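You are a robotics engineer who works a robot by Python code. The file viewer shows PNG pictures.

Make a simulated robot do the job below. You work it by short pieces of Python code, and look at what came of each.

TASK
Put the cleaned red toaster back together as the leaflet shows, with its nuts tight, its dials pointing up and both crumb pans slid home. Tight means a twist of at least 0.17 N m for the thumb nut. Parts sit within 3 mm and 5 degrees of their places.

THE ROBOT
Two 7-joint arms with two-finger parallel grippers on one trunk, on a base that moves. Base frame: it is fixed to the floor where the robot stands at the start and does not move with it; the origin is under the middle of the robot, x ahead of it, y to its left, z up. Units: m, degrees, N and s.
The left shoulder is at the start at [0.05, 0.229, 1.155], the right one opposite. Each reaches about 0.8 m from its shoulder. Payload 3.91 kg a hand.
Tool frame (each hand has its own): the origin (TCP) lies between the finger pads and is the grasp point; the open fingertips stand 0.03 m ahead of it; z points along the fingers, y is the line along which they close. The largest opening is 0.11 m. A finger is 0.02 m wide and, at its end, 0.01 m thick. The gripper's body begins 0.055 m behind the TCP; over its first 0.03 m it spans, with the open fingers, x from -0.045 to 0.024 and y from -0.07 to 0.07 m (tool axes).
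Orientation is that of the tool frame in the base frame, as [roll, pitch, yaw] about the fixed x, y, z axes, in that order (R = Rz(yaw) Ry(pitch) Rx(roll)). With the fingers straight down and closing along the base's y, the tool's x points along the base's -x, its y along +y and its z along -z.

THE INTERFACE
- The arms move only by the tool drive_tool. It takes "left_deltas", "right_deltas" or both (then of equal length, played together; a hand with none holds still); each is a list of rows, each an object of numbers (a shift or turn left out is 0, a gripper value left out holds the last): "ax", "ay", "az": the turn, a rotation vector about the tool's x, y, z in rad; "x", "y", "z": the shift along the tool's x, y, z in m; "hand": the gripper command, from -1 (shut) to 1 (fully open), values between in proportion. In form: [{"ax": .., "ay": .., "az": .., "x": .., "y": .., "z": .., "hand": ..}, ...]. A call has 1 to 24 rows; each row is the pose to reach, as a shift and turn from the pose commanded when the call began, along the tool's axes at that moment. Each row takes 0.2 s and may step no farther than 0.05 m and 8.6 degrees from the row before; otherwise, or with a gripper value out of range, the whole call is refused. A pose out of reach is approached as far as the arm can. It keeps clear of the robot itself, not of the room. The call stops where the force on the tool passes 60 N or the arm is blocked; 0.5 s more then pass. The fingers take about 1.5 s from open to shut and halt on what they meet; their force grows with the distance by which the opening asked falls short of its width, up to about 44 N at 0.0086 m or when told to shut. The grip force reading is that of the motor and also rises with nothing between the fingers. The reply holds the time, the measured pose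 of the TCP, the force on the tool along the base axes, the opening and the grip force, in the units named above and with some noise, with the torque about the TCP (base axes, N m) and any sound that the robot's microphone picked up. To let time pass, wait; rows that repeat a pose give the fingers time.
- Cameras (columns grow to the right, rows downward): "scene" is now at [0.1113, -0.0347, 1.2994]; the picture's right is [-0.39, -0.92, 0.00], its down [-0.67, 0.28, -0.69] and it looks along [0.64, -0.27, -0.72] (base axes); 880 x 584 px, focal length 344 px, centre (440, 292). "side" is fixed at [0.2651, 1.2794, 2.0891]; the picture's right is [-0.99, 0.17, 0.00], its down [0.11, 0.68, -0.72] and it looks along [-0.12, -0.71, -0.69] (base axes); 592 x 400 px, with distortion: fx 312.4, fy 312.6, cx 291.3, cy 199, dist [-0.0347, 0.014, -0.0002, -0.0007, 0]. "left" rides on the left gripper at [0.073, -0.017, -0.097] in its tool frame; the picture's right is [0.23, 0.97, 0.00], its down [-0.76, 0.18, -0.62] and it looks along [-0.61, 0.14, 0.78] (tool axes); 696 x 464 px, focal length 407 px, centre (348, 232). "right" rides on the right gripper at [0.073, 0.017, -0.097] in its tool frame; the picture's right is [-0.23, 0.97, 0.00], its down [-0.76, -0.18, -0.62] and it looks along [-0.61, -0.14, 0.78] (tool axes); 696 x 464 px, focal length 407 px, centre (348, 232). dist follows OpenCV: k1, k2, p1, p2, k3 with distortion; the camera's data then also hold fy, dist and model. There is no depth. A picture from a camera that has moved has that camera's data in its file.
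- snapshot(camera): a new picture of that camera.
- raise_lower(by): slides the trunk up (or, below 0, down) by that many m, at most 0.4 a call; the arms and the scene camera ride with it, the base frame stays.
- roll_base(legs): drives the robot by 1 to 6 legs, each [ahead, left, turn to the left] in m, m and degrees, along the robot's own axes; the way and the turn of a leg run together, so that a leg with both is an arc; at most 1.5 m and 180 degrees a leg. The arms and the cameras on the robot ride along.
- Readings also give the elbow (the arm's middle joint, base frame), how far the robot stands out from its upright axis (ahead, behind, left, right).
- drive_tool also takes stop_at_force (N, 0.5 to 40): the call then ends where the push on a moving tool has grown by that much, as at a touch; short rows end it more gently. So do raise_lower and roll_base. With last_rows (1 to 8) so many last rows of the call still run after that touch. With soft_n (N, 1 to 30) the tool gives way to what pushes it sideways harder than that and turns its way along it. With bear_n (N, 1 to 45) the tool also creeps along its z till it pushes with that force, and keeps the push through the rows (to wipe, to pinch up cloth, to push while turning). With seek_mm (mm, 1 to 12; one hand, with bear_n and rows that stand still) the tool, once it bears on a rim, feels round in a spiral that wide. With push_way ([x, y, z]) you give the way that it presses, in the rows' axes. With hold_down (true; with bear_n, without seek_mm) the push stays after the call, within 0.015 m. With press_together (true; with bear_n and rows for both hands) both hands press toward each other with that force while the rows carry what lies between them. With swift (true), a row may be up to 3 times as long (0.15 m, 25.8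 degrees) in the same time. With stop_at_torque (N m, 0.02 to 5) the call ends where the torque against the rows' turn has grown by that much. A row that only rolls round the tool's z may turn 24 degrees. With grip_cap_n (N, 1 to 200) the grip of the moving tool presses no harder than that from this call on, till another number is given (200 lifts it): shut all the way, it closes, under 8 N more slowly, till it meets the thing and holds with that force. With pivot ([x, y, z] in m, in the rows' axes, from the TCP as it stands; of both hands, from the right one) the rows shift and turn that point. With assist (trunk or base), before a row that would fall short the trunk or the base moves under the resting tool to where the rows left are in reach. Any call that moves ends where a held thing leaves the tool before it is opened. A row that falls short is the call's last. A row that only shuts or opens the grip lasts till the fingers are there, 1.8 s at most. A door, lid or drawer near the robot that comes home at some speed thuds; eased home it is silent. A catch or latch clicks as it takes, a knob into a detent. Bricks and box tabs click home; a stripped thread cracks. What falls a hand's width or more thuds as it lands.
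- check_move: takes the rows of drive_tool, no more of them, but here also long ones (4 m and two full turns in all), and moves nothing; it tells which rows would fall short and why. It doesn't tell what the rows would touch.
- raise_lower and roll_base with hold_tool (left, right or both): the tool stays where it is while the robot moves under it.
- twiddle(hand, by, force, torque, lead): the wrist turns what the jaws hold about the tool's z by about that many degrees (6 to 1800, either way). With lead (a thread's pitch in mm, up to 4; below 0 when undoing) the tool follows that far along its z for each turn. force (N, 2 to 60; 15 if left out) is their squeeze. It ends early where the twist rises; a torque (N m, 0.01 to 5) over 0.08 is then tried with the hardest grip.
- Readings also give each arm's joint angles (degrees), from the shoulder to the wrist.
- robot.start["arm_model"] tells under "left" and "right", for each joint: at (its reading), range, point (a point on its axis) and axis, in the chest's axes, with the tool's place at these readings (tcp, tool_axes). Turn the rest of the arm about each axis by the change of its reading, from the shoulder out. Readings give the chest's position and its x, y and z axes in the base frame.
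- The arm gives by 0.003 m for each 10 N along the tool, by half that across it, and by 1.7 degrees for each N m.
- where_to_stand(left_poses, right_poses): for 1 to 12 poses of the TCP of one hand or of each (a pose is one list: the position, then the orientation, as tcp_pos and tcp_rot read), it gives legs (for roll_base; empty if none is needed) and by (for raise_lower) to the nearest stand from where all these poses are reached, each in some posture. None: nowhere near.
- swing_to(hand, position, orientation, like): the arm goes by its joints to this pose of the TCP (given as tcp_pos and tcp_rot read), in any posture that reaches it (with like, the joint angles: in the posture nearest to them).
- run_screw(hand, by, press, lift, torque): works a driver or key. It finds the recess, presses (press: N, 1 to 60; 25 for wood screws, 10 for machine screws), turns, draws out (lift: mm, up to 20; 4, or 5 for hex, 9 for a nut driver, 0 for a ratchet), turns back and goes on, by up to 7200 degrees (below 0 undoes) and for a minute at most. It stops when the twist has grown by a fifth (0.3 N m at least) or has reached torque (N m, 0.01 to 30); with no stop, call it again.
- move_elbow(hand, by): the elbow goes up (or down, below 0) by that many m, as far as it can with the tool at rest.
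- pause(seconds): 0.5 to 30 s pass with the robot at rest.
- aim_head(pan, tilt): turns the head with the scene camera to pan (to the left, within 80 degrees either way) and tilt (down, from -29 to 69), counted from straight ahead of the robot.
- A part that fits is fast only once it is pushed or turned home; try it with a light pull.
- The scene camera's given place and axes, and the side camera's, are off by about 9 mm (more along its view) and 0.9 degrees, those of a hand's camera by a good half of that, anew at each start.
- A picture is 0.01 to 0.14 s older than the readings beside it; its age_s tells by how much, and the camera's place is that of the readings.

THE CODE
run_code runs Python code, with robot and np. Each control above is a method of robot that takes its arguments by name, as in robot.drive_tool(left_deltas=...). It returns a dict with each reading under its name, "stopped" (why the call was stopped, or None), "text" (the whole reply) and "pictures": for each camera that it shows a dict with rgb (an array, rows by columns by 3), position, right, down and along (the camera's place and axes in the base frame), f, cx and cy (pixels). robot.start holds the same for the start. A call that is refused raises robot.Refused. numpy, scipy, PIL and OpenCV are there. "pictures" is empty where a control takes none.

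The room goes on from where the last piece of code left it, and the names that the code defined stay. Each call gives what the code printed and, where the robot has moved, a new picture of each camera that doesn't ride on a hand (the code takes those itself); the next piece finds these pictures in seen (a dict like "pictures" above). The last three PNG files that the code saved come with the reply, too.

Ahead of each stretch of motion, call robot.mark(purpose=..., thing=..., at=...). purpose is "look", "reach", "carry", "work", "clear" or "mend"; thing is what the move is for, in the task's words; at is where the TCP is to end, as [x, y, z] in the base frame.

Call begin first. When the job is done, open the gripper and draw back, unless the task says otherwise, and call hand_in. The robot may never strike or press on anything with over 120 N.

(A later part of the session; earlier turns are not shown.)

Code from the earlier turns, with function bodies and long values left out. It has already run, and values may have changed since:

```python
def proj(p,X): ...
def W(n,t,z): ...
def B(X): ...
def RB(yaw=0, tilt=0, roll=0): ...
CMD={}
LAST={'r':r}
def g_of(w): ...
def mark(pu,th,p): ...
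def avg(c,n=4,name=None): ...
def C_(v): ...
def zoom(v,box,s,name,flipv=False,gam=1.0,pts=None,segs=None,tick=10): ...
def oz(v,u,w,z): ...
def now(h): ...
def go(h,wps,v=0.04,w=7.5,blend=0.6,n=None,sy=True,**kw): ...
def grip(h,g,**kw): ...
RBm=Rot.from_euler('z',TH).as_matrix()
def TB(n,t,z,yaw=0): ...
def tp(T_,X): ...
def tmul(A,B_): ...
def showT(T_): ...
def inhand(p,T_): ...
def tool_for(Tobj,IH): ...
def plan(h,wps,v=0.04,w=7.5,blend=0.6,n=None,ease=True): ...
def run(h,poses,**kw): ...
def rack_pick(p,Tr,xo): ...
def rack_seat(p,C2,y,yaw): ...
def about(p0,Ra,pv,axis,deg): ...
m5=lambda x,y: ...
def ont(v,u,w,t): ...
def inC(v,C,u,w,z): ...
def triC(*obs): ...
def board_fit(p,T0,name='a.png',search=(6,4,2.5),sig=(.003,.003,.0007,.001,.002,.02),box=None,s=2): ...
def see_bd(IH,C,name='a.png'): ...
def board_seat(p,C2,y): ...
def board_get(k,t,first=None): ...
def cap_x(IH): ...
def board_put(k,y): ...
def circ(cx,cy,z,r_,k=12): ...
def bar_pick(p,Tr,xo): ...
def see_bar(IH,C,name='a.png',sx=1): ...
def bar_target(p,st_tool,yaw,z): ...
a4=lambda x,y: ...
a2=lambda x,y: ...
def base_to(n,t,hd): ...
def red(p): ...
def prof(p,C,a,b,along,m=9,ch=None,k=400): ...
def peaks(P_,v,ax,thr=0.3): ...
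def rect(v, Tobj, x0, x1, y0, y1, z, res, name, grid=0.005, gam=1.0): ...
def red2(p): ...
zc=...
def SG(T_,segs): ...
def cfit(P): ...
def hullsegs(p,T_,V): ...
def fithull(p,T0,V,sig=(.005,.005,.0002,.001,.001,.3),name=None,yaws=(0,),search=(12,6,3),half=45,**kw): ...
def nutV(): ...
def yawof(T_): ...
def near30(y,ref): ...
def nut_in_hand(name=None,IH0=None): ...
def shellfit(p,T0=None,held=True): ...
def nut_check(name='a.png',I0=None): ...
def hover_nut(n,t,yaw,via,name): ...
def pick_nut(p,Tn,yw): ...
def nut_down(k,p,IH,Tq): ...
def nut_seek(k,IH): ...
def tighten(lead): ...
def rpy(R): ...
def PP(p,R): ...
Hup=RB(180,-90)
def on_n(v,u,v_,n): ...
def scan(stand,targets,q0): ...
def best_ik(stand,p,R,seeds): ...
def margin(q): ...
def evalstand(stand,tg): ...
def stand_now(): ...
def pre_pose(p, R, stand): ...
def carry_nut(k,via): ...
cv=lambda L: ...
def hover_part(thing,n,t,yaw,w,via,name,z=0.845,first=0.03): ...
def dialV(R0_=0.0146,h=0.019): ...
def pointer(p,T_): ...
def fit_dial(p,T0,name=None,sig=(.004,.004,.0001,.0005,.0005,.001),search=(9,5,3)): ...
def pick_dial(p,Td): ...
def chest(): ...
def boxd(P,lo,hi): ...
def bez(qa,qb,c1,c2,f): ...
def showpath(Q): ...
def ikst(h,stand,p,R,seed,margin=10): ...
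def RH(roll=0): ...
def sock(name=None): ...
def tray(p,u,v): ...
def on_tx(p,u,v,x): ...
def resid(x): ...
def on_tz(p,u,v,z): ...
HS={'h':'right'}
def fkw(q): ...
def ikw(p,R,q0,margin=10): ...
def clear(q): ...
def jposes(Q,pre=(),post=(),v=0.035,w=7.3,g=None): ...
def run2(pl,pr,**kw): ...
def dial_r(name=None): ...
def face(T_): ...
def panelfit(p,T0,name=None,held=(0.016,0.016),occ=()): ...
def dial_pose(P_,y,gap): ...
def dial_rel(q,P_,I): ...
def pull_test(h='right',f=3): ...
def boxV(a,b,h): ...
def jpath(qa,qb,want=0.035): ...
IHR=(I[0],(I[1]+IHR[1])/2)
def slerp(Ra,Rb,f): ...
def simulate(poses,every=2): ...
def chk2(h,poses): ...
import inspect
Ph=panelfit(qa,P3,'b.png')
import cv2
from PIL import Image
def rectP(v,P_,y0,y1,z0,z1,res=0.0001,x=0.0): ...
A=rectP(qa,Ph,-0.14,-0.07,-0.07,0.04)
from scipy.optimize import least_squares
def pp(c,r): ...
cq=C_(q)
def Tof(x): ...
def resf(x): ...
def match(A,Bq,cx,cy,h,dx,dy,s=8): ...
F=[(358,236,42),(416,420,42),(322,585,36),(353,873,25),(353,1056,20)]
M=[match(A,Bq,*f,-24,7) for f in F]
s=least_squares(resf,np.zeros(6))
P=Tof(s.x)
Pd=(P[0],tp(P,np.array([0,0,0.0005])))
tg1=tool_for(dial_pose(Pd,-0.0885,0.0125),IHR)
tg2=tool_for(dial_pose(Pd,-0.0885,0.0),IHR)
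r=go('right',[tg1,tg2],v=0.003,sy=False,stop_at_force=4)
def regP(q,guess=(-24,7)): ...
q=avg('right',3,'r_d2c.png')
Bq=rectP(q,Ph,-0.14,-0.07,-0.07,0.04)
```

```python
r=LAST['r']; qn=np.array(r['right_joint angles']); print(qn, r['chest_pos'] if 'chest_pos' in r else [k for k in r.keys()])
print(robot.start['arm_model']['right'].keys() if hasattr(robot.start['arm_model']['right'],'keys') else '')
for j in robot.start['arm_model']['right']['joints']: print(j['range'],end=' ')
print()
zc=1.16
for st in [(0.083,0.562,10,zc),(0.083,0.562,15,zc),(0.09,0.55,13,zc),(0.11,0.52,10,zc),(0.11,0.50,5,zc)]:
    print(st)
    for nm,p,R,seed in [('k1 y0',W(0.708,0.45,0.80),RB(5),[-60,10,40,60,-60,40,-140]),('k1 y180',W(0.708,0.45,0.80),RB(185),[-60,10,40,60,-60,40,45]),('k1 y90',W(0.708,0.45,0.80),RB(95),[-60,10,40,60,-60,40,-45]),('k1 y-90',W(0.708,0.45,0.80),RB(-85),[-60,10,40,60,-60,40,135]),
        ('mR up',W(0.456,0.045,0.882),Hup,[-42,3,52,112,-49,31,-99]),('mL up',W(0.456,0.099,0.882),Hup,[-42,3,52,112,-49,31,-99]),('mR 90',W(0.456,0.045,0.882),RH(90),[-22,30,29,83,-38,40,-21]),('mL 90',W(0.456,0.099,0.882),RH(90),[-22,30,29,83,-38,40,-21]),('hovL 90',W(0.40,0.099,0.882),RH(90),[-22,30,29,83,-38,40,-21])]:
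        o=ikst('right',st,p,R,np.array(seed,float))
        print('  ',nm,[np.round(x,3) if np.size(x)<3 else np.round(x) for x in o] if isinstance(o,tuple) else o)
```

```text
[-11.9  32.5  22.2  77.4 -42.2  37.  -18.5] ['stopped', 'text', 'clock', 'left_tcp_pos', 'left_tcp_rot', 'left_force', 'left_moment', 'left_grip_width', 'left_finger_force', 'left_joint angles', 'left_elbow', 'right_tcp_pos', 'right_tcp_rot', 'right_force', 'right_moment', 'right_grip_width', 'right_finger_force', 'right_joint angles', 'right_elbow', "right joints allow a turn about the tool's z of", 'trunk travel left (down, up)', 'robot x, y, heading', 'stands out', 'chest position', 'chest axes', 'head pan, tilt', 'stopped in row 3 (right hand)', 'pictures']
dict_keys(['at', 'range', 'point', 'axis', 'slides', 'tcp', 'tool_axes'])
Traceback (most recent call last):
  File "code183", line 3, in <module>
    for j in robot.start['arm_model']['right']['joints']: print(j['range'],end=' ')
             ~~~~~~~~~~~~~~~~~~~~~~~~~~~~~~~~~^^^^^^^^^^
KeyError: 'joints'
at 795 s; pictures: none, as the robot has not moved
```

```python
print(robot.start['arm_model']['right']['range'], r['chest position'])
zc=1.16
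for st in [(0.083,0.562,10,zc),(0.083,0.562,15,zc),(0.09,0.55,13,zc),(0.11,0.52,10,zc),(0.11,0.50,5,zc)]:
    print(st)
    for nm,p,R,seed in [('k1 y0',W(0.708,0.45,0.80),RB(5),[-60,10,40,60,-60,40,-140]),('k1 y180',W(0.708,0.45,0.80),RB(185),[-60,10,40,60,-60,40,45]),('k1 y90',W(0.708,0.45,0.80),RB(95),[-60,10,40,60,-60,40,-45]),('k1 y-90',W(0.708,0.45,0.80),RB(-85),[-60,10,40,60,-60,40,135]),
        ('mR up',W(0.456,0.045,0.882),Hup,[-42,3,52,112,-49,31,-99]),('mL up',W(0.456,0.099,0.882),Hup,[-42,3,52,112,-49,31,-99]),('mR 90',W(0.456,0.045,0.882),RH(90),[-22,30,29,83,-38,40,-21]),('mL 90',W(0.456,0.099,0.882),RH(90),[-22,30,29,83,-38,40,-21]),('hovL 90',W(0.40,0.099,0.882),RH(90),[-22,30,29,83,-38,40,-21])]:
        o=ikst('right',st,p,R,np.array(seed,float))
        print('  ',nm,[np.round(x,3) if np.size(x)<3 else np.round(x) for x in o] if isinstance(o,tuple) else o)
```

```text
[[-66.0, 170.0], [-23.0, 147.0], [-147.0, 147.0], [2.0, 144.0], [-164.0, 164.0], [-115.0, 115.0], [-172.0, 172.0]] [0.2664, 0.4983, 1.163]
(0.083, 0.562, 10, 1.16)
   k1 y0 [array([  78.,   37., -106.,   37.,  -90.,   57., -162.]), np.float64(0.082), np.float64(0.502), array([0., 0., 1.])]
   k1 y180 [array([  67.,   25.,  -18.,   12., -154.,   70.,  -16.]), np.float64(0.056), np.float64(0.476), array([0., 0., 1.])]
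   k1 y90 [array([  67.,   25.,  -18.,   12., -154.,   70.,   74.]), np.float64(0.056), np.float64(0.476), array([0., 0., 1.])]
   k1 y-90 [array([ 67.,  23.,   3.,  12.,   6., -70.,  72.]), np.float64(0.056), np.float64(0.474), array([0., 0., 1.])]
   mR up [array([ -30.,   35.,   60.,   64.,  -40.,   55., -101.]), np.float64(0.0), np.float64(0.425), array([0., 0., 1.])]
   mL up [array([-31.,  29.,  57.,  78., -43.,  46., -98.]), np.float64(0.0), np.float64(0.399), array([0., 0., 1.])]
   mR 90 [array([-35.,  38.,  55.,  64., -29.,  52., -16.]), np.float64(0.0), np.float64(0.437), array([0., 0., 1.])]
   mL 90 [array([-36.,  32.,  53.,  78., -32.,  43., -15.]), np.float64(0.0), np.float64(0.415), array([0., 0., 1.])]
   hovL 90 [array([-43.,  24.,  56.,  85., -31.,  45., -15.]), np.float64(0.0), np.float64(0.394), array([0., 0., 1.])]
(0.083, 0.562, 15, 1.16)
   k1 y0 [array([  77.,   45., -104.,   40.,  -90.,   58., -162.]), np.float64(0.074), np.float64(0.514), array([0., 0., 1.])]
   k1 y180 [array([  66.,   30.,  -16.,   12., -153.,   72.,  -17.]), np.float64(0.044), np.float64(0.488), array([0., 0., 1.])]
   k1 y90 [array([  66.,   30.,  -15.,   12., -154.,   72.,   73.]), np.float64(0.045), np.float64(0.488), array([0., 0., 1.])]
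   k1 y-90 [array([ 66.,  28.,   6.,  12.,   6., -72.,  71.]), np.float64(0.044), np.float64(0.486), array([0., 0., 1.])]
   mR up [array([ -35.,   33.,   66.,   62.,  -38.,   57., -102.]), np.float64(0.0), np.float64(0.42), array([0., 0., 1.])]
   mL up [array([ -36.,   26.,   63.,   76.,  -41.,   48., -100.]), np.float64(0.0), np.float64(0.392), array([0., 0., 1.])]
   mR 90 [array([-40.,  35.,  61.,  62., -27.,  55., -17.]), np.float64(0.0), np.float64(0.431), array([0., 0., 1.])]
   mL 90 [array([-41.,  28.,  59.,  76., -30.,  45., -15.]), np.float64(0.0), np.float64(0.407), array([0., 0., 1.])]
   hovL 90 [array([-46.,  21.,  62.,  83., -29.,  48., -16.]), np.float64(0.0), np.float64(0.384), array([0., 0., 1.])]
(0.09, 0.55, 13, 1.16)
   k1 y0 [array([  77.,   42., -104.,   39.,  -90.,   59., -162.]), np.float64(0.07), np.float64(0.509), array([0., 0., 1.])]
   k1 y180 [array([  67.,   27.,  -18.,   12., -153.,   72.,  -15.]), np.float64(0.042), np.float64(0.481), array([0., 0., 1.])]
   k1 y90 [array([  67.,   27.,  -17.,   12., -154.,   72.,   74.]), np.float64(0.042), np.float64(0.481), array([0., 0., 1.])]
   k1 y-90 [array([ 66.,  24.,  14.,  12.,  -4., -73.,  71.]), np.float64(0.042), np.float64(0.479), array([0., 0., 1.])]
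   mR up [array([ -34.,   31.,   64.,   67.,  -39.,   55., -101.]), np.float64(0.0), np.float64(0.413), array([0., 0., 1.])]
   mL up [array([-35.,  25.,  61.,  80., -42.,  46., -99.]), np.float64(0.0), np.float64(0.387), array([0., 0., 1.])]
   mR 90 [array([-40.,  33.,  59.,  67., -28.,  52., -16.]), np.float64(0.0), np.float64(0.425), array([0., 0., 1.])]
   mL 90 [array([-40.,  27.,  56.,  80., -31.,  43., -15.]), np.float64(0.0), np.float64(0.403), array([0., 0., 1.])]
   hovL 90 [array([-46.,  20.,  60.,  87., -30.,  46., -16.]), np.float64(0.0), np.float64(0.38), array([0., 0., 1.])]
(0.11, 0.52, 10, 1.16)
   k1 y0 [array([  77.,   37., -102.,   39.,  -90.,   62., -162.]), np.float64(0.057), np.float64(0.5), array([0., 0., 1.])]
   k1 y180 [array([  68.,   22.,  -23.,   12., -150.,   74.,  -12.]), np.float64(0.03), np.float64(0.47), array([0., 0., 1.])]
   k1 y90 [array([  67.,   22.,  -19.,   12., -154.,   74.,   77.]), np.float64(0.03), np.float64(0.469), array([0., 0., 1.])]
   k1 y-90 [array([ 67.,  18.,  14.,  12.,  -6., -75.,  74.]), np.float64(0.03), np.float64(0.466), array([0., 0., 1.])]
   mR up [array([-36.,  26.,  61.,  77., -41.,  51., -99.]), np.float64(0.0), np.float64(0.394), array([0., 0., 1.])]
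   mL up [array([-36.,  21.,  57.,  89., -44.,  43., -98.]), np.float64(0.0), np.float64(0.37), array([0., 0., 1.])]
   mR 90 [array([-41.,  29.,  57.,  77., -30.,  48., -15.]), np.float64(0.0), np.float64(0.409), array([0., 0., 1.])]
   mL 90 [array([-41.,  24.,  53.,  89., -32.,  39., -15.]), np.float64(0.0), np.float64(0.389), array([0., 0., 1.])]
   hovL 90 [array([-47.,  16.,  56.,  95., -31.,  43., -16.]), np.float64(0.0), np.float64(0.367), array([0., 0., 1.])]
(0.11, 0.5, 5, 1.16)
   k1 y0 [array([  77.,   27., -103.,   35.,  -90.,   61., -162.]), np.float64(0.062), np.float64(0.481), array([0., 0., 1.])]
   k1 y180 [array([  69.,   15.,  -22.,   12., -154.,   72.,  -10.]), np.float64(0.041), np.float64(0.452), array([0., 0., 1.])]
   k1 y90 [array([  69.,   15.,  -22.,   12., -154.,   72.,   80.]), np.float64(0.041), np.float64(0.452), array([0., 0., 1.])]
   k1 y-90 [array([ 68.,  12.,   5.,  12.,  -0., -73.,  77.]), np.float64(0.041), np.float64(0.449), array([0., 0., 1.])]
   mR up [array([-32.,  26.,  54.,  84., -44.,  46., -97.]), np.float64(0.0), np.float64(0.39), array([0., 0., 1.])]
   mL up [array([-33.,  22.,  50.,  94., -47.,  39., -96.]), np.float64(0.0), np.float64(0.369), array([0., 0., 1.])]
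   mR 90 [array([-38.,  30.,  50.,  84., -32.,  43., -14.]), np.float64(0.0), np.float64(0.409), array([0., 0., 1.])]
   mL 90 [array([-38.,  26.,  46.,  94., -35.,  34., -14.]), np.float64(0.0), np.float64(0.392), array([0., 0., 1.])]
   hovL 90 [array([-45.,  18.,  50., 100., -34.,  38., -16.]), np.float64(0.0), np.float64(0.371), array([-0.,  0.,  1.])]
at 795 s; pictures: none, as the robot has not moved
```

```python
print(r['robot x, y, heading'], r['chest axes'], r['trunk travel left (down, up)'], r['stands out'])
am=robot.start['arm_model']['right']; print(np.round(am['point'],3), am['slides'])
o=ikst('right',(0.0835,0.5616,-9.5,1.163),np.array(r['right_tcp_pos']),now('right')[1],qn); print(o)
import dis
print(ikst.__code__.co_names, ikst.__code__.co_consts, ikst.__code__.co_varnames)
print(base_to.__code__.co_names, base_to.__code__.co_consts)
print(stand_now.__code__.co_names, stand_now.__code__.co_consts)
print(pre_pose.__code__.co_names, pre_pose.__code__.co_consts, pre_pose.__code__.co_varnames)
for st in [(0.083,0.562,15,1.16),(0.083,0.562,25,1.16),(0.083,0.562,35,1.16)]:
    print(st, ikst('right',st,W(0.708,0.45,0.80),RB(5),np.array([40,10,10,60,-90,60,-140.])))
```

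```text
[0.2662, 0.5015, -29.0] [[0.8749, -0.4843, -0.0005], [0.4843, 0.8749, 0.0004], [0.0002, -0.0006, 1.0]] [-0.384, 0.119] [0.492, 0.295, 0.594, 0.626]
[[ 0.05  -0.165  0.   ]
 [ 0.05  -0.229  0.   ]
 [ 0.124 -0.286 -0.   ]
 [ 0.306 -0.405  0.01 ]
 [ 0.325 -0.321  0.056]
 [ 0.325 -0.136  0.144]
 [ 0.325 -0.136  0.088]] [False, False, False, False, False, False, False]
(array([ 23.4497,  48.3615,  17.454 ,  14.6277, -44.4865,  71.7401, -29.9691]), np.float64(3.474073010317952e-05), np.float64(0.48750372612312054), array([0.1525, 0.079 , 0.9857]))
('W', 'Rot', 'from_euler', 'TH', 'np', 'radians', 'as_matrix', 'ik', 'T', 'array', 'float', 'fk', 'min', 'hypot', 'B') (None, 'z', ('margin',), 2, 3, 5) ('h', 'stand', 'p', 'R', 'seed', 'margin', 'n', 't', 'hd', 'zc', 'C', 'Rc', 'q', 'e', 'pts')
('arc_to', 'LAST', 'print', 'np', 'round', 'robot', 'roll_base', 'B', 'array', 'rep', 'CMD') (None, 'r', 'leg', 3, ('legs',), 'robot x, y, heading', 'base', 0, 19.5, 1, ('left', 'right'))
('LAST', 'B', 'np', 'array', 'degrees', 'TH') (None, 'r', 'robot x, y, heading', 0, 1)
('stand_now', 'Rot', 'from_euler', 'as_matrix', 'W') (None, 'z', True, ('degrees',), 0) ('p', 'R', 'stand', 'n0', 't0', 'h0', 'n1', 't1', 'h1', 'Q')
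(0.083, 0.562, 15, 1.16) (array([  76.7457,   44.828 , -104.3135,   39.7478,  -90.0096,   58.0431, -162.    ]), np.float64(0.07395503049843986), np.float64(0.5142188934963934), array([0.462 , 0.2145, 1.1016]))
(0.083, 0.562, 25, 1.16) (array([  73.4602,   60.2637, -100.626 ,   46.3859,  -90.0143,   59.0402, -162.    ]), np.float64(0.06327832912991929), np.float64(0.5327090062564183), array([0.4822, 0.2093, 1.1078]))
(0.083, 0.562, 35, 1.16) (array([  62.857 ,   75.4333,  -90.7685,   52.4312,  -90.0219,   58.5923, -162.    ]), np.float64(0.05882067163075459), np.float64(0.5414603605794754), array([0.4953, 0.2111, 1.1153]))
at 795 s; pictures: none, as the robot has not moved
```

```python
o=ikst('right',(0.0835,0.5616,-9.5,1.163),B(np.array(r['right_tcp_pos'])),now('right')[1],qn); print(o)
zc=1.163
for st in [(0.0835,0.5616,-9.5,zc),(0.0835,0.5616,5,zc),(0.0835,0.5616,12,zc),(0.0835,0.5616,18,zc)]:
    print(st)
    for nm,p,R,seed in [('k1 y0',(0.708,0.45,0.80),RB(5),[40,10,10,60,-130,60,-140]),('k1 y180',(0.708,0.45,0.80),RB(185),[40,10,10,60,-130,60,45]),('k1 y90',(0.708,0.45,0.80),RB(95),[40,10,10,60,-130,60,135]),('k1 y-90',(0.708,0.45,0.80),RB(-85),[40,10,10,60,-130,60,-45]),
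        ('k1 y0 b',(0.708,0.45,0.80),RB(5),[40,10,10,60,0,-60,0]),('k1 y90 b',(0.708,0.45,0.80),RB(95),[40,10,10,60,0,-60,-90]),('k1 y-90 b',(0.708,0.45,0.80),RB(-85),[40,10,10,60,0,-60,90]),
        ('mR up',(0.456,0.045,0.882),Hup,[-42,3,52,112,-49,31,-99]),('mL up',(0.456,0.099,0.882),Hup,[-42,3,52,112,-49,31,-99]),('mR 90',(0.456,0.045,0.882),RH(90),[-22,30,29,83,-38,40,-21]),('mL 90',(0.456,0.099,0.882),RH(90),[-22,30,29,83,-38,40,-21]),('hovL up',(0.40,0.099,0.882),Hup,[-42,3,52,112,-49,31,-99])]:
        o=ikst('right',st,np.array(p),R,np.array(seed,float))
        print('  ',nm,np.round(o[0]),round(o[1],3),round(o[2],3),np.round(o[3],2))
```

```text
(array([-11.0892,  32.7258,  21.9808,  76.3282, -42.1978,  37.4164, -18.6605]), np.float64(6.936445708282033e-08), np.float64(0.4032426801128592), array([0.0356, 0.1612, 0.9075]))
(0.0835, 0.5616, -9.5, 1.163)
   k1 y0 [  74.  -12. -100.   17.  -90.   68. -162.] 0.03 0.367 [0.39 0.36 1.08]
   k1 y180 [ 73. -13. -90.  14. -99.  70.  13.] 0.028 0.362 [0.39 0.37 1.08]
   k1 y90 [ 73. -13. -90.  14. -99.  70. 103.] 0.028 0.362 [0.39 0.37 1.08]
   k1 y-90 [ 73. -13. -90.  14. -99.  70. -77.] 0.028 0.362 [0.39 0.37 1.08]
   k1 y0 b [ 73. -13. -89.  14.  81. -70.  13.] 0.028 0.362 [0.39 0.37 1.08]
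   k1 y90 b [ 73. -13. -89.  14.  81. -70. -77.] 0.028 0.362 [0.39 0.37 1.08]
   k1 y-90 b [ 73. -13. -89.  14.  81. -70. 103.] 0.028 0.362 [0.39 0.37 1.08]
   mR up [-17.  26.  25.  97. -62.  29. -88.] 0.0 0.371 [0.01 0.2  0.89]
   mL up [-21.  23.  20. 106. -66.  21. -86.] 0.0 0.357 [-0.01  0.22  0.89]
   mR 90 [-21.  34.  19.  97. -40.  21. -13.] 0.0 0.41 [-0.01  0.16  0.92]
   mL 90 [-24.  32.  14. 106. -41.  14. -15.] 0.0 0.398 [-0.02  0.18  0.92]
   hovL up [-31.  19.  27. 111. -60.  27. -92.] 0.0 0.348 [-0.05  0.24  0.9 ]
(0.0835, 0.5616, 5, 1.163)
   k1 y0 [  59.    6.  -41.   37. -143.   88. -162.] 0.0 0.407 [0.43 0.34 1.02]
   k1 y180 [  58.    4.  -35.   36. -149.   89.   16.] 0.0 0.401 [0.43 0.35 1.01]
   k1 y90 [  59.    5.  -40.   36. -144.   88.  108.] 0.0 0.406 [0.43 0.35 1.02]
   k1 y-90 [  59.    5.  -37.   37. -147.   88.  -73.] 0.0 0.404 [0.43 0.35 1.02]
   k1 y0 b [ 55.  -6.  -1.  37.  -3. -92.   5.] 0.0 0.369 [0.41 0.39 1.  ]
   k1 y90 b [ 55.  -7.   1.  36.  -5. -91. -85.] 0.0 0.368 [0.41 0.4  1.  ]
   k1 y-90 b [ 55.  -4.  -6.  37.   3. -92.  97.] 0.0 0.374 [0.41 0.39 1.  ]
   mR up [-33.  19.  45. 100. -51.  32. -95.] 0.0 0.355 [0.02 0.21 0.91]
   mL up [-35.  14.  40. 109. -54.  26. -95.] 0.0 0.333 [0.   0.24 0.91]
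   mR 90 [-38.  24.  41. 100. -37.  27. -15.] 0.0 0.38 [0.01 0.19 0.93]
   mL 90 [-40.  19.  36. 109. -38.  21. -17.] 0.0 0.362 [-0.01  0.21  0.93]
   hovL up [-41.   7.  46. 112. -51.  34. -98.] 0.0 0.312 [-0.03  0.27  0.92]
(0.0835, 0.5616, 12, 1.163)
   k1 y0 [  49.   13.  -26.   52. -152.   96. -161.] 0.0 0.412 [0.43 0.34 0.98]
   k1 y180 [  50.   14.  -28.   52. -150.   95.   20.] 0.0 0.415 [0.43 0.33 0.98]
   k1 y90 [  50.   15.  -30.   52. -149.   95.  110.] 0.0 0.417 [0.43 0.33 0.98]
   k1 y-90 [  50.   14.  -29.   52. -150.   95.  -70.] 0.0 0.416 [0.43 0.33 0.98]
   k1 y0 b [ 46.  -0.   3.  52.  -2. -99.   5.] 0.0 0.368 [0.41 0.4  0.96]
   k1 y90 b [ 46.  -1.   4.  52.  -4. -99. -86.] 0.0 0.366 [0.41 0.4  0.96]
   k1 y-90 b [ 46.  -1.   4.  52.  -4. -99.  94.] 0.0 0.366 [0.41 0.4  0.96]
   mR up [-38.  13.  54. 100. -47.  35. -97.] 0.0 0.34 [0.03 0.23 0.92]
   mL up [-39.   8.  49. 109. -50.  30. -98.] 0.0 0.314 [0.01 0.26 0.92]
   mR 90 [-43.  17.  50. 100. -34.  31. -16.] 0.0 0.363 [0.02 0.2  0.94]
   mL 90 [-44.  12.  45. 109. -37.  25. -18.] 0.0 0.341 [0.   0.23 0.94]
   hovL up [ -44.    0.   54.  111.  -47.   38. -101.] 0.0 0.293 [-0.02  0.29  0.93]
(0.0835, 0.5616, 18, 1.163)
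   k1 y0 [  44.   24.  -29.   62. -143.   97. -155.] 0.0 0.436 [0.44 0.31 0.97]
   k1 y180 [  44.   23.  -25.   62. -146.   98.   23.] 0.0 0.43 [0.44 0.32 0.97]
   k1 y90 [  44.   23.  -25.   62. -146.   98.  113.] 0.0 0.43 [0.44 0.32 0.97]
   k1 y-90 [  44.   23.  -26.   62. -146.   98.  -67.] 0.0 0.43 [0.44 0.32 0.97]
   k1 y0 b [  40.    7.    3.   62.    4. -103.    7.] 0.0 0.376 [0.42 0.39 0.94]
   k1 y90 b [  40.    5.    6.   62.    0. -103.  -85.] 0.0 0.371 [0.42 0.4  0.94]
   k1 y-90 b [  41.    5.    7.   62.   -1. -103.   95.] 0.0 0.369 [0.42 0.4  0.94]
   mR up [-41.   9.  61.  99. -44.  38. -99.] 0.0 0.326 [0.04 0.24 0.93]
   mL up [ -42.    2.   56.  109.  -47.   33. -100.] 0.0 0.298 [0.02 0.27 0.93]
   mR 90 [-46.  12.  56.  99. -32.  35. -17.] 0.0 0.347 [0.03 0.22 0.95]
   mL 90 [-47.   6.  52. 109. -35.  29. -19.] 0.0 0.323 [0.01 0.25 0.94]
   hovL up [ -46.   -4.   60.  110.  -43.   41. -103.] 0.0 0.278 [-0.01  0.3   0.94]
at 795 s; pictures: none, as the robot has not moved
```

```python
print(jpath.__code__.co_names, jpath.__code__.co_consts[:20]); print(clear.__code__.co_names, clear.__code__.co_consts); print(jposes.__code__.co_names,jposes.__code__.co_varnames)
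ST=(0.0835,0.5616,8)
hov=W(0.670,0.455,0.885); Rk=RB(-90+(81-90))
print(np.round(RBm.T@Rk,2))
pp_,Rp_=pre_pose(hov,Rk,ST); print(B(pp_))
p0,R0_=now('right'); pa=p0-R0_[:,2]*0.05
qa=ikw(pa,R0_,qn); print(qa)
qb=ikw(pp_,Rp_,np.array([45,10,-25,55,-145,90,-70.])); print(qb)
```

```text
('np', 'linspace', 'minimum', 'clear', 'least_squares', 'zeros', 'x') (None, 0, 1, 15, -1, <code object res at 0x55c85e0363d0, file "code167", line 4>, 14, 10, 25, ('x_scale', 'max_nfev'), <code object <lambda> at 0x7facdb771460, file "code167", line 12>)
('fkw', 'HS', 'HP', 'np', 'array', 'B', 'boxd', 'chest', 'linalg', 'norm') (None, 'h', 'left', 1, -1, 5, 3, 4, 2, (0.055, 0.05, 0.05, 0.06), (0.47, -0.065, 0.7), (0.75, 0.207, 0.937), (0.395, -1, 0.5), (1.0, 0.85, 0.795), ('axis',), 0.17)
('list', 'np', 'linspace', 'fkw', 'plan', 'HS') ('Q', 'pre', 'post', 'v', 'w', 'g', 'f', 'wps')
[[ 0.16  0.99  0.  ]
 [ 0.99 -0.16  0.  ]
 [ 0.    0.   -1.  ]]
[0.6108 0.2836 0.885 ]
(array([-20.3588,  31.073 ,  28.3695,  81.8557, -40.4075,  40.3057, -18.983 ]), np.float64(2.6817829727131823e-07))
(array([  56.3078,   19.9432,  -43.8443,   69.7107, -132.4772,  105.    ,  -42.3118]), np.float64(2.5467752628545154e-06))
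at 795 s; pictures: none, as the robot has not moved
```

```python
qb=ikw(pp_,Rp_,np.array([55,25,-55,60,-125,95,-50.]))[0]; print(qb)
qa=ikw(pa,R0_,qn)[0]
Q=jpath(qa,qb,0.035)
showpath(Q)
```

```text
[  60.1376   23.1426  -52.2988   69.7097 -124.8201  101.1404  -39.1434]
0.0 [ 0.406 -0.017  0.838] z [ 1.    0.01 -0.01] q [-20.  31.  28.  82. -40.  40. -19.] clr [0.009 0.004 0.168]
0.1 [0.387 0.066 0.862] z [ 0.95  0.32 -0.01] q [-27.  30.  29.  92. -46.  53. -23.] clr [0.03  0.032 0.168]
0.2 [0.381 0.152 0.883] z [ 0.79  0.61 -0.03] q [-27.  31.  26. 101. -52.  64. -27.] clr [0.04  0.047 0.169]
0.3 [0.38  0.23  0.899] z [ 0.57  0.82 -0.08] q [-22.  32.  20. 107. -60.  72. -30.] clr [0.06  0.046 0.169]
0.4 [0.384 0.291 0.909] z [ 0.33  0.92 -0.18] q [-14.  33.  11. 111. -68.  79. -33.] clr [0.037 0.056 0.17 ]
0.5 [0.395 0.334 0.912] z [ 0.14  0.93 -0.34] q [ -3.  34.   1. 113. -77.  85. -35.] clr [0.035 0.076 0.175]
0.6 [0.419 0.358 0.91 ] z [ 0.03  0.85 -0.52] q [ 11.  34. -11. 112. -86.  90. -37.] clr [0.033 0.074 0.181]
0.7 [0.457 0.364 0.904] z [-0.01  0.7  -0.71] q [ 24.  34. -23. 107. -96.  94. -38.] clr [0.044 0.062 0.201]
0.8 [0.507 0.353 0.897] z [ 0.01  0.5  -0.87] q [  38.   32.  -34.   99. -105.   96.  -39.] clr [0.054 0.051 0.216]
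0.9 [0.563 0.325 0.891] z [ 0.03  0.26 -0.97] q [  50.   29.  -44.   86. -115.   99.  -39.] clr [0.043 0.042 0.226]
1.0 [0.611 0.284 0.885] z [ 0.  0. -1.] q [  60.   23.  -52.   70. -125.  101.  -39.] clr [0.018 0.035 0.226]
at 795 s; pictures: none, as the robot has not moved
```

```python
hov=W(0.670,0.455,0.90)
pp_,Rp_=pre_pose(hov,Rk,ST)
qb=ikw(pp_,Rp_,qb)[0]
Q=jpath(qa,qb,0.035)
poses=jposes(Q,pre=[(pa,R0_)])
print(len(poses),poses[0],poses[-1])
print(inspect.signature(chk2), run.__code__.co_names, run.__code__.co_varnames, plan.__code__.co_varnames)
showpath(Q)
```

```text
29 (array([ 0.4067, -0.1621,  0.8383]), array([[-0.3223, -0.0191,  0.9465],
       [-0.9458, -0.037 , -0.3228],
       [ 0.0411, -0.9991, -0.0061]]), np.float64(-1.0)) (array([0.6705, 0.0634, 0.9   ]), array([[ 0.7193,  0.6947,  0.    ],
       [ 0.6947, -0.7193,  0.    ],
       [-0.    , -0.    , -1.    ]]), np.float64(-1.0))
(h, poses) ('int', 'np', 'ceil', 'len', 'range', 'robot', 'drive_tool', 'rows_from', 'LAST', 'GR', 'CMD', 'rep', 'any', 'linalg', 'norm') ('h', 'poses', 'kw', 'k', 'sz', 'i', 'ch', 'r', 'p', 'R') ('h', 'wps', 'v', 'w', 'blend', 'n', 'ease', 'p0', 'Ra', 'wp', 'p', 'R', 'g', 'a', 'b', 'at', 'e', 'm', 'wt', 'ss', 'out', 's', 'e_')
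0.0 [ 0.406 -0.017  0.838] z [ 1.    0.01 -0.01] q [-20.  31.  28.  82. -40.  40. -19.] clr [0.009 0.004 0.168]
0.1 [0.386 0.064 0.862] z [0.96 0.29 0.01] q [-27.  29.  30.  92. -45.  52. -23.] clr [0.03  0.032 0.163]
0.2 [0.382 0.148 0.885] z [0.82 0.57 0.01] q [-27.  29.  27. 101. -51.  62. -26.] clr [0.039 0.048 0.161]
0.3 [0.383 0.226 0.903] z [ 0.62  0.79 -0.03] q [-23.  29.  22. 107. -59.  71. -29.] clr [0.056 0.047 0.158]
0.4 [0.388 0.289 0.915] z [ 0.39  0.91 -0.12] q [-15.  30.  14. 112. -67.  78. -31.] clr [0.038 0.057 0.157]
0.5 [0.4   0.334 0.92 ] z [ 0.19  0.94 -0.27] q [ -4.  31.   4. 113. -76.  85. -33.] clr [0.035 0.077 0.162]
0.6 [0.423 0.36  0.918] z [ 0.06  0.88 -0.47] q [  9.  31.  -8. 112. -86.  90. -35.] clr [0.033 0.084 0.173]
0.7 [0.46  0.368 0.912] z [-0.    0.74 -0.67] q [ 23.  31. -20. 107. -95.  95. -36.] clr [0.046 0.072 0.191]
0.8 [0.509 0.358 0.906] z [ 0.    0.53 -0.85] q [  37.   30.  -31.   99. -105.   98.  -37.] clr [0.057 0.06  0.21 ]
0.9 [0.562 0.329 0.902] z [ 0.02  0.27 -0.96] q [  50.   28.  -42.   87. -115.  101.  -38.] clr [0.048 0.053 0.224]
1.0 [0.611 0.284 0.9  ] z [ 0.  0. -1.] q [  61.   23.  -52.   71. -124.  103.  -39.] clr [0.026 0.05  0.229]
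at 795 s; pictures: none, as the robot has not moved
```

```python
mark('clear','dial',pa)
grip('right',g_of(0.044))
poses=jposes(Q,pre=[(pa,R0_)])
poses=[(p,R,g_of(0.044) if i<7 else g_of(0.026)) for i,(p,R,g) in enumerate(poses)]
print(chk2('right',poses))
```

```text
right at [ 0.4573 -0.0168  0.8404] yaw,tilt,roll [ 90.81  -2.32 -89.76] F [-0.9 -0.8  0.1] M [0.01 0.   0.  ] w 0.0443 gf 0.0 q [-12  32  22  77 -42  37 -19] t 796.1 
check: every row is in reach
{'stopped': None, 'text': 'every row is in reach', 'every row is in reach': '', 'pictures': {}}
at 796 s; pictures: scene, side
```

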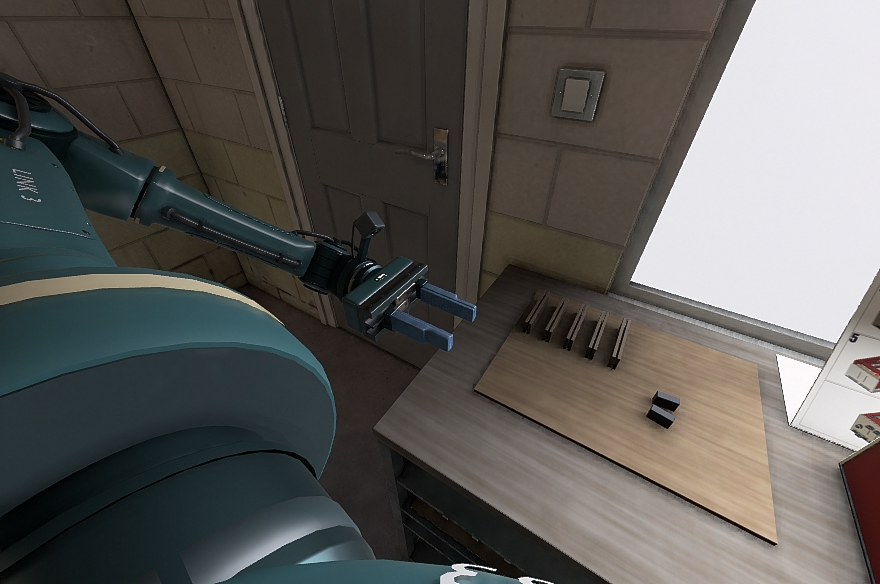

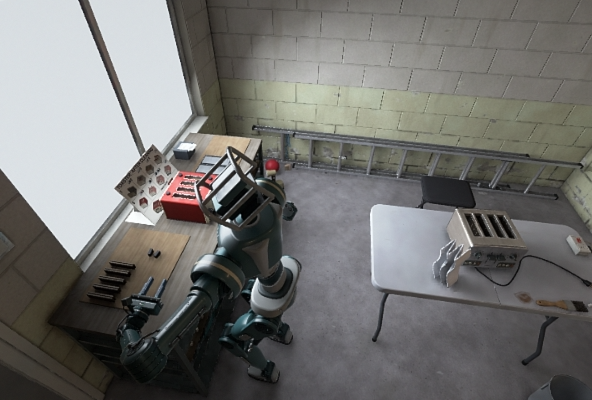

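```python
r=run('right',poses[:4])if False else None
mark('reach','lever knob',hov)
r=run('right',poses)
if r['stopped'] is None:
    base_to(*ST)
    LAST['r']=robot.aim_head(pan=-25,tilt=48)
    print(stand_now())
    q=avg('right',3,'k2a')
    print(B(q['tcp']))
    Image.fromarray(np.asarray(q['rgb']).astype(np.uint8)).resize((1392,928),Image.BICUBIC).save('a.png')
```

```text
right at [0.6082 0.2846 0.9036] yaw,tilt,roll [-116.03   -0.11   -0.04] F [ 0.   1.1 -0.6] M [-0.02  0.02 -0.01] w 0.0255 gf 0.1 q [  63   25  -55   72 -121  102  -37] t 802.7 err [-2.5  0.7  3.2]
leg [-0.   0.  17.5]
base [0.0843 0.557  0.    ] 8.1
left at [0.3585 0.8602 1.0407] yaw,tilt,roll [166.12 -89.83  58.39] F [-0.4  0.4 -0.3] M [ 0.01 -0.01 -0.02] w 0.0444 gf 0.1 q [  -4  106  -33  120   22   64 -136] t 804.2 
right at [0.6673 0.4588 0.9049] yaw,tilt,roll [-98.16  -0.12   0.03] F [-0.5 -0.4 -0.4] M [-0.01 -0.06 -0.05] w 0.0255 gf 0.1 q [  63   25  -55   72 -121  102  -37] t 804.2 
(np.float64(0.08430842338260343), np.float64(0.5569908973643463), np.float64(8.2))
[0.6672 0.4593 0.905 ]
at 806 s; pictures: scene, side, a.png
```

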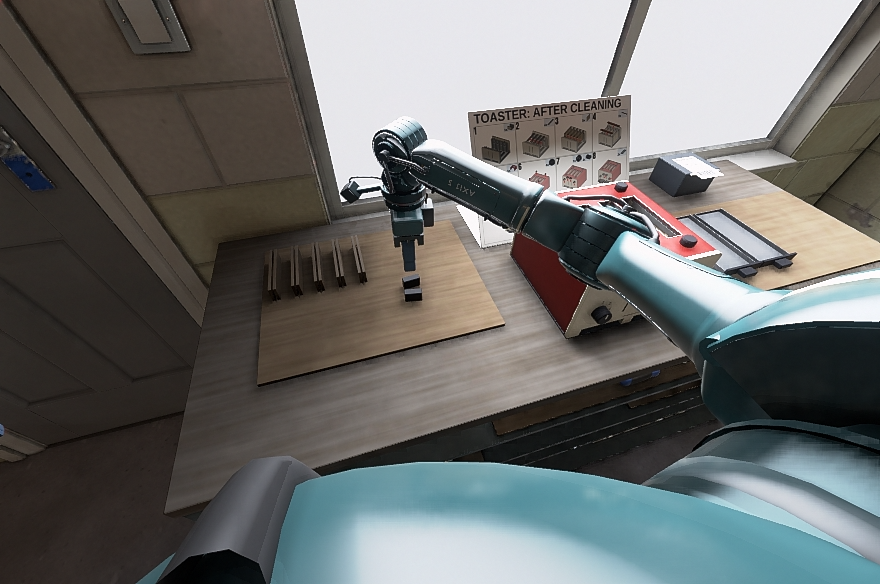

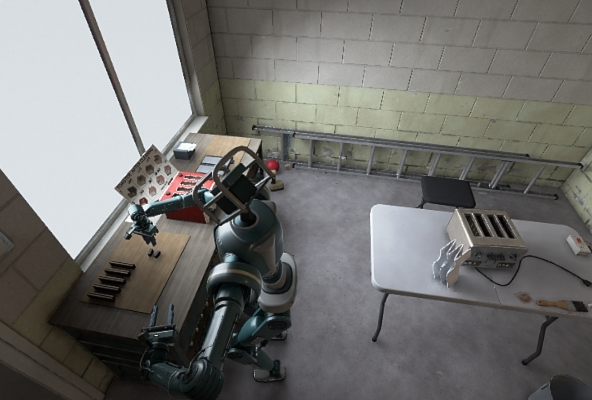

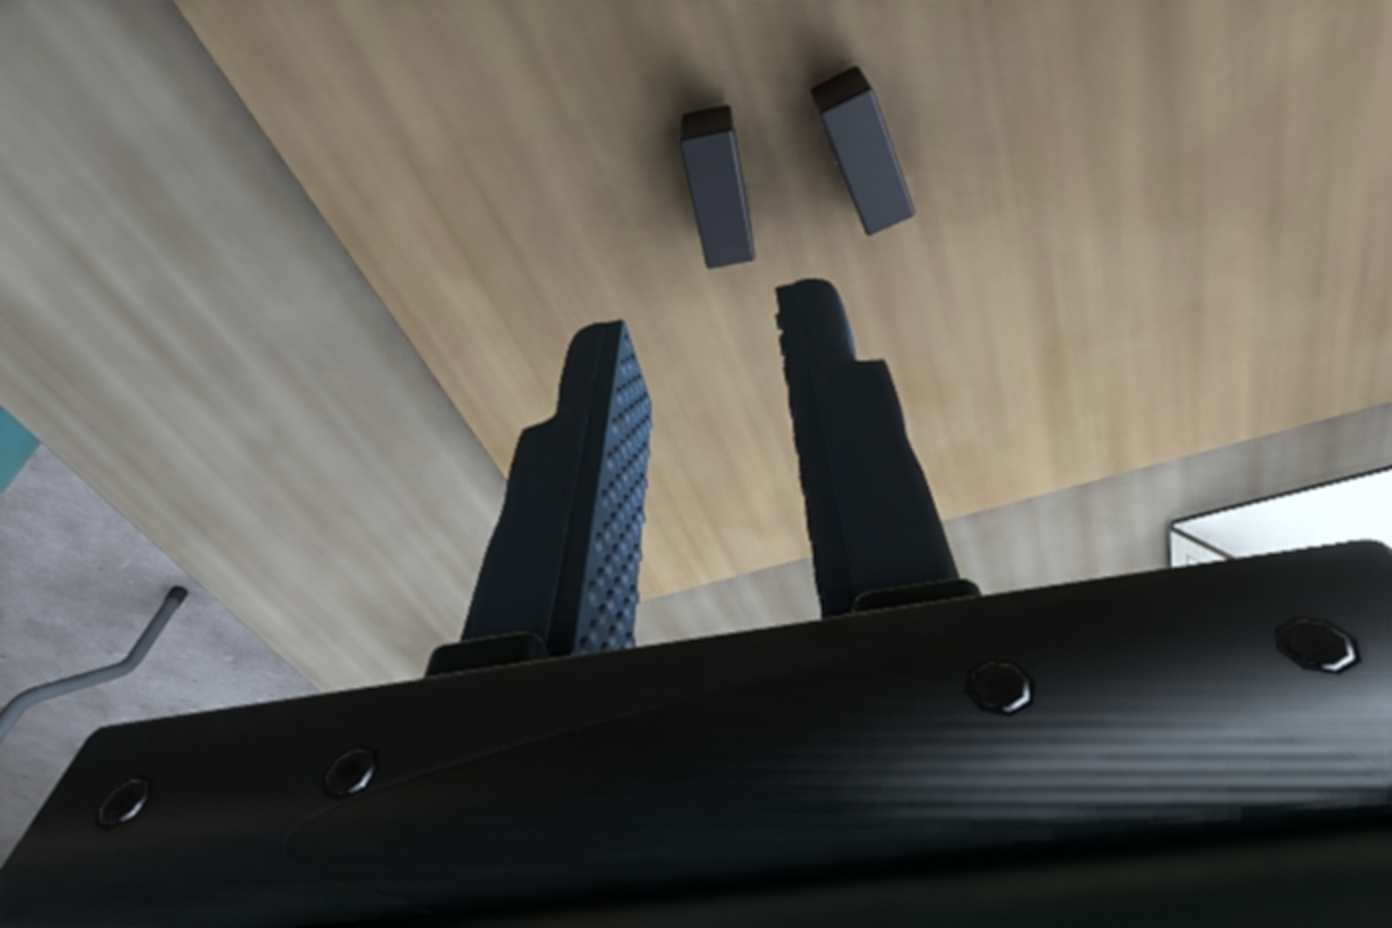

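```python
zoom(q,(325,20,475,145),8,'a.png',gam=0.7)
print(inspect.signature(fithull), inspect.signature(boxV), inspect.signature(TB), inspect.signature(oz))
print(np.round(boxV(0.035,0.014,0.02),4))
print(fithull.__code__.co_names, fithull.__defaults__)
```

```text
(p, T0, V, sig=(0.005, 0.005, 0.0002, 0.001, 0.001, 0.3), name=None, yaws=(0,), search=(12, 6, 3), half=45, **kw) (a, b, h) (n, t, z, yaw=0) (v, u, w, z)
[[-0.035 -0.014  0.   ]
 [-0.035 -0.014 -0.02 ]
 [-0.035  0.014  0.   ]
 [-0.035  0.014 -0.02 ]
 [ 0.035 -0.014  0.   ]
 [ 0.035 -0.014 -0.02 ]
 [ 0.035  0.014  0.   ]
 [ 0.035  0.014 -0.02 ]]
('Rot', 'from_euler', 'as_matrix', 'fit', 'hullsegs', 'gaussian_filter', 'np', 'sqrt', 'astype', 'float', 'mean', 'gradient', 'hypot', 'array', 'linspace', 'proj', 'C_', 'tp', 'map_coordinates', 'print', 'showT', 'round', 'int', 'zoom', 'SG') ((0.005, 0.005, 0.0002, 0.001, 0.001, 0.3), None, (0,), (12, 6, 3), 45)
at 806 s; pictures: a.png
```

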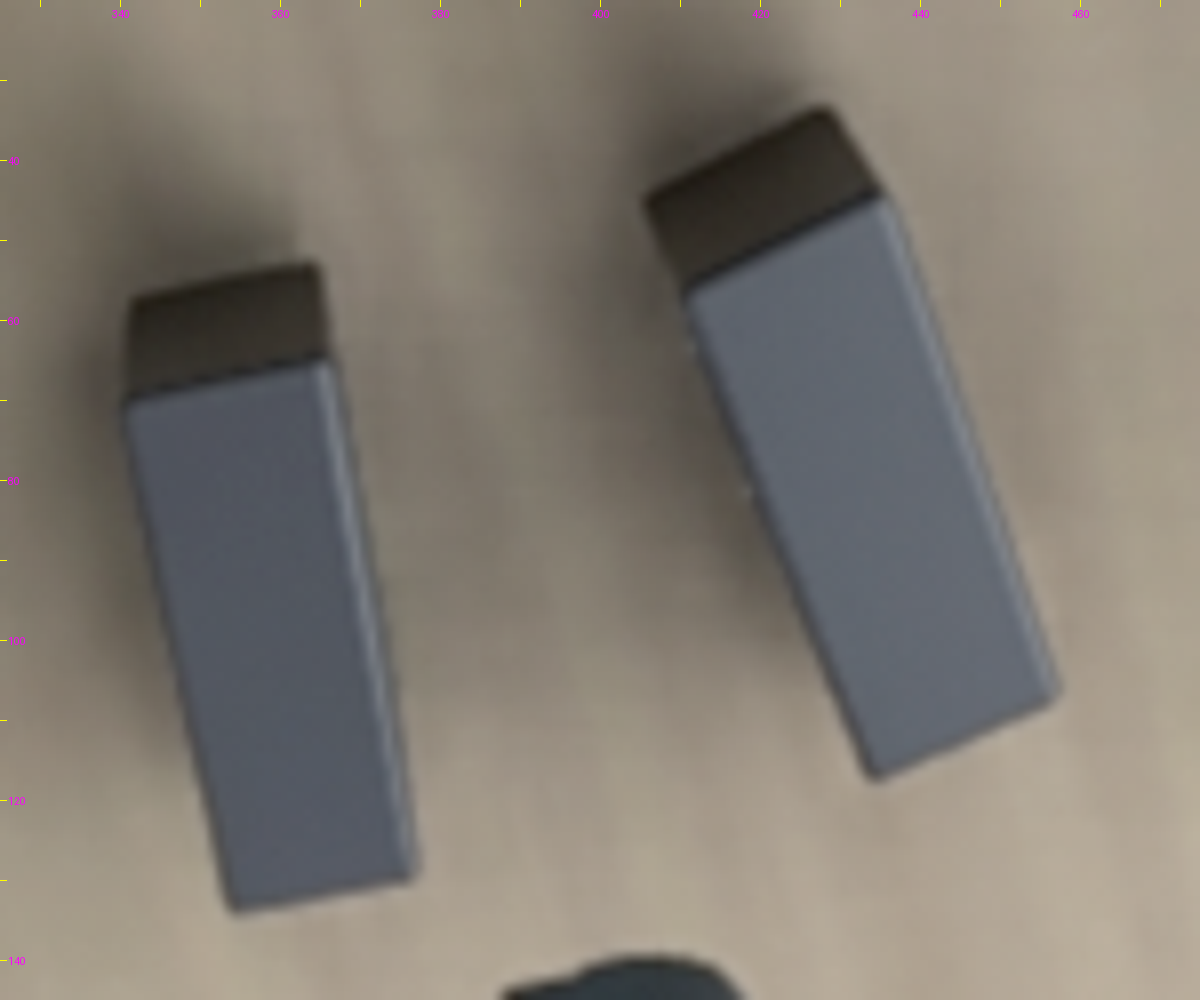

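```python
cq=C_(q)
def zz(x,y): return np.array([325+x/8,20+y/8])
ob2=[zz(122,400),zz(336,357),zz(422,881),zz(228,916),zz(130,297),zz(319,259)]
ob1=[zz(682,289),zz(888,190),zz(1064,699),zz(872,786),zz(641,200),zz(829,100)]
def kpts(n,t,yaw,a,b,h,z0=0.769):
    T_=TB(n,t,z0+h,yaw)
    return [tp(T_,np.array(v)) for v in [(a,b,0),(a,-b,0),(-a,-b,0),(-a,b,0),(a,b,-h),(a,-b,-h)]]
def rf(x):
    o=[]
    for ob,k in ((ob2,x[0:3]),(ob1,x[3:6])):
        o+= [proj(cq,X)-u for X,u in zip(kpts(*k,*x[6:9]),ob)]
    return np.concatenate(o)
s=least_squares(rf,[0.67,0.455,81,0.708,0.45,95,0.0175,0.007,0.02]); print(np.round(s.x,4),np.round(s.fun,1))
```

```text
[ 0.6686  0.4536 80.0708  0.7083  0.4486 95.4378  0.018   0.0068  0.0228] [ 0.2 -0.  -0.3 -0.  -0.3  0.   0.2  0.  -0.1  0.2  0.4 -0.2 -0.2  0.4 -0.  -0.2 -0.   0.   0.  -0.   0.  -0.3  0.2  0.1]
at 806 s; pictures: none, as the robot has not moved
```

```python
KV=boxV(0.018,0.0068,0.0228)
K2=TB(0.6686,0.4536,0.7918,80.07); K1=TB(0.7083,0.4486,0.7918,95.44)
Rk=RB(-180+80.07)
CMD['right']=(q['tcp'],q['R'])
mark('reach','lever knob',W(0.6686,0.4536,0.802))
r=go('right',[(W(0.6686,0.4536,0.833),Rk)],v=0.03,sy=False)
q=avg('right',3,'k2b')
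K2f=fithull(q,K2,KV,name='a.png',half=70)
showT(K2f) 
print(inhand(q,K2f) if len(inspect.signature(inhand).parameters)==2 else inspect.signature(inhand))
```

```text
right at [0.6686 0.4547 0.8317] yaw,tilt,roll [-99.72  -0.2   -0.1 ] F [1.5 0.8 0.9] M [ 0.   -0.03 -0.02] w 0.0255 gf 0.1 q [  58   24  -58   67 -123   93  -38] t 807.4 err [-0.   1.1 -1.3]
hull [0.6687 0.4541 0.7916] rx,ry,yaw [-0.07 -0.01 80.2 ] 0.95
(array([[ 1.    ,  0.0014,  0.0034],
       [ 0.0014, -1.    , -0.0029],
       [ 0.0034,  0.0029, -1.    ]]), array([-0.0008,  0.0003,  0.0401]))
at 807 s; pictures: scene, side, a.png
```

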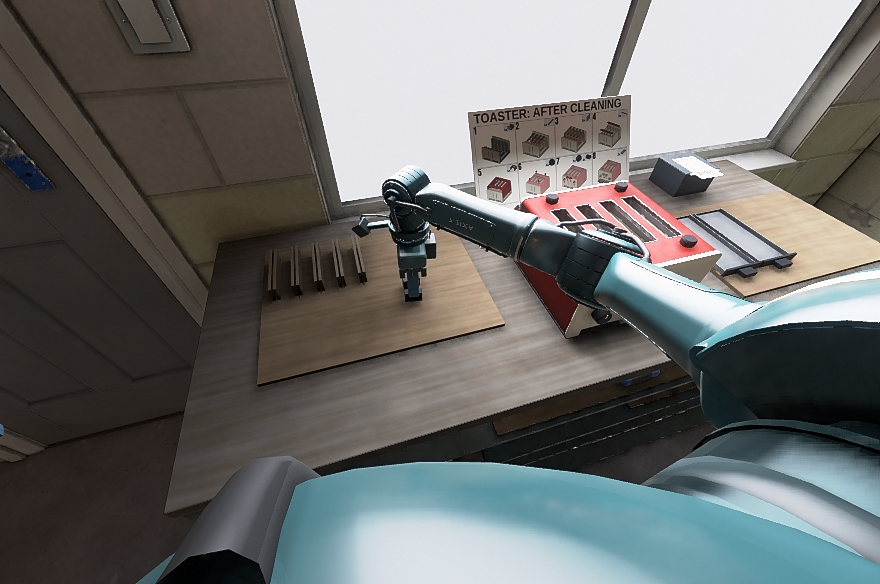

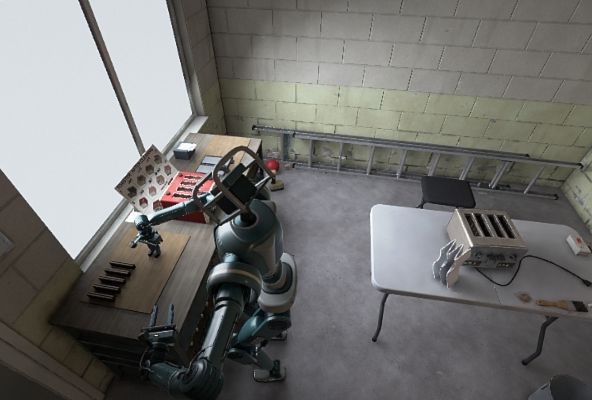

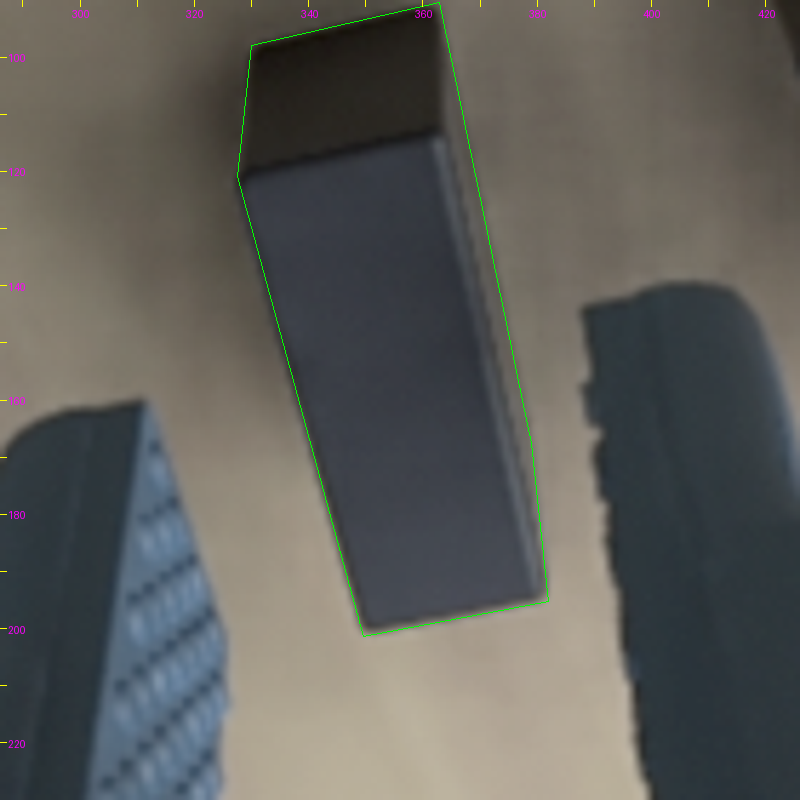

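```python
CMD['right']=(q['tcp'],q['R'])
pg=K2f[1]+np.array([0,0,0.0108])+q['R'][:,0]*0.001+q['R'][:,1]*0.0004
r=go('right',[(pg,Rk)],v=0.006,sy=False,stop_at_force=4)
r=grip('right',-1,grip_cap_n=20)
mark('carry','lever knob',W(0.42,0.099,0.882))
p,R=CMD['right']
r=go('right',[(p+np.array([0,0,0.035]),R)],v=0.02,sy=False)
q=avg('right',3,'k2c')
Ig=(np.diag([1.,-1,-1]),np.array([-0.0015,-0.0004,0.0108]))
Kf=fithull(q,tmul((q['R'],q['tcp']),Ig),KV,sig=(0.004,0.002,0.003,0.03,0.03,0.03),name='a.png',half=80)
IK=inhand(q,Kf); print(IK)
```

```text
right at [0.6694 0.4543 0.8024] yaw,tilt,roll [-100.32    0.36   -0.24] F [-0.4 -1.  -0.9] M [ 0.   -0.01  0.03] w 0.0255 gf 0.0 q [  56   22  -59   62 -125   89  -40] t 809.0 err [ 0.1 -0.6  0. ]
right at [0.6693 0.4543 0.8024] yaw,tilt,roll [-100.33    0.35   -0.22] F [-0.2 -0.5  1.1] M [-0.01 -0.03 -0.01] w 0.0139 gf 16.9 q [  56   22  -59   62 -125   89  -40] t 810.0 
right at [0.669  0.4533 0.8372] yaw,tilt,roll [-100.35    0.27   -0.22] F [ 0.5 -0.   0. ] M [0.02 0.01 0.  ] w 0.0139 gf 16.6 q [  59   24  -58   66 -123   93  -38] t 811.1 err [-0.3 -1.7 -0.2]
hull [0.6684 0.4519 0.8268] rx,ry,yaw [ 0.53  0.38 79.62] 1.11
(array([[ 1.    ,  0.0005,  0.0018],
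       [ 0.0005, -1.    ,  0.0054],
       [ 0.0018, -0.0054, -1.    ]]), array([-0.0014, -0.0004,  0.0105]))
at 811 s; pictures: scene, side, a.png
```

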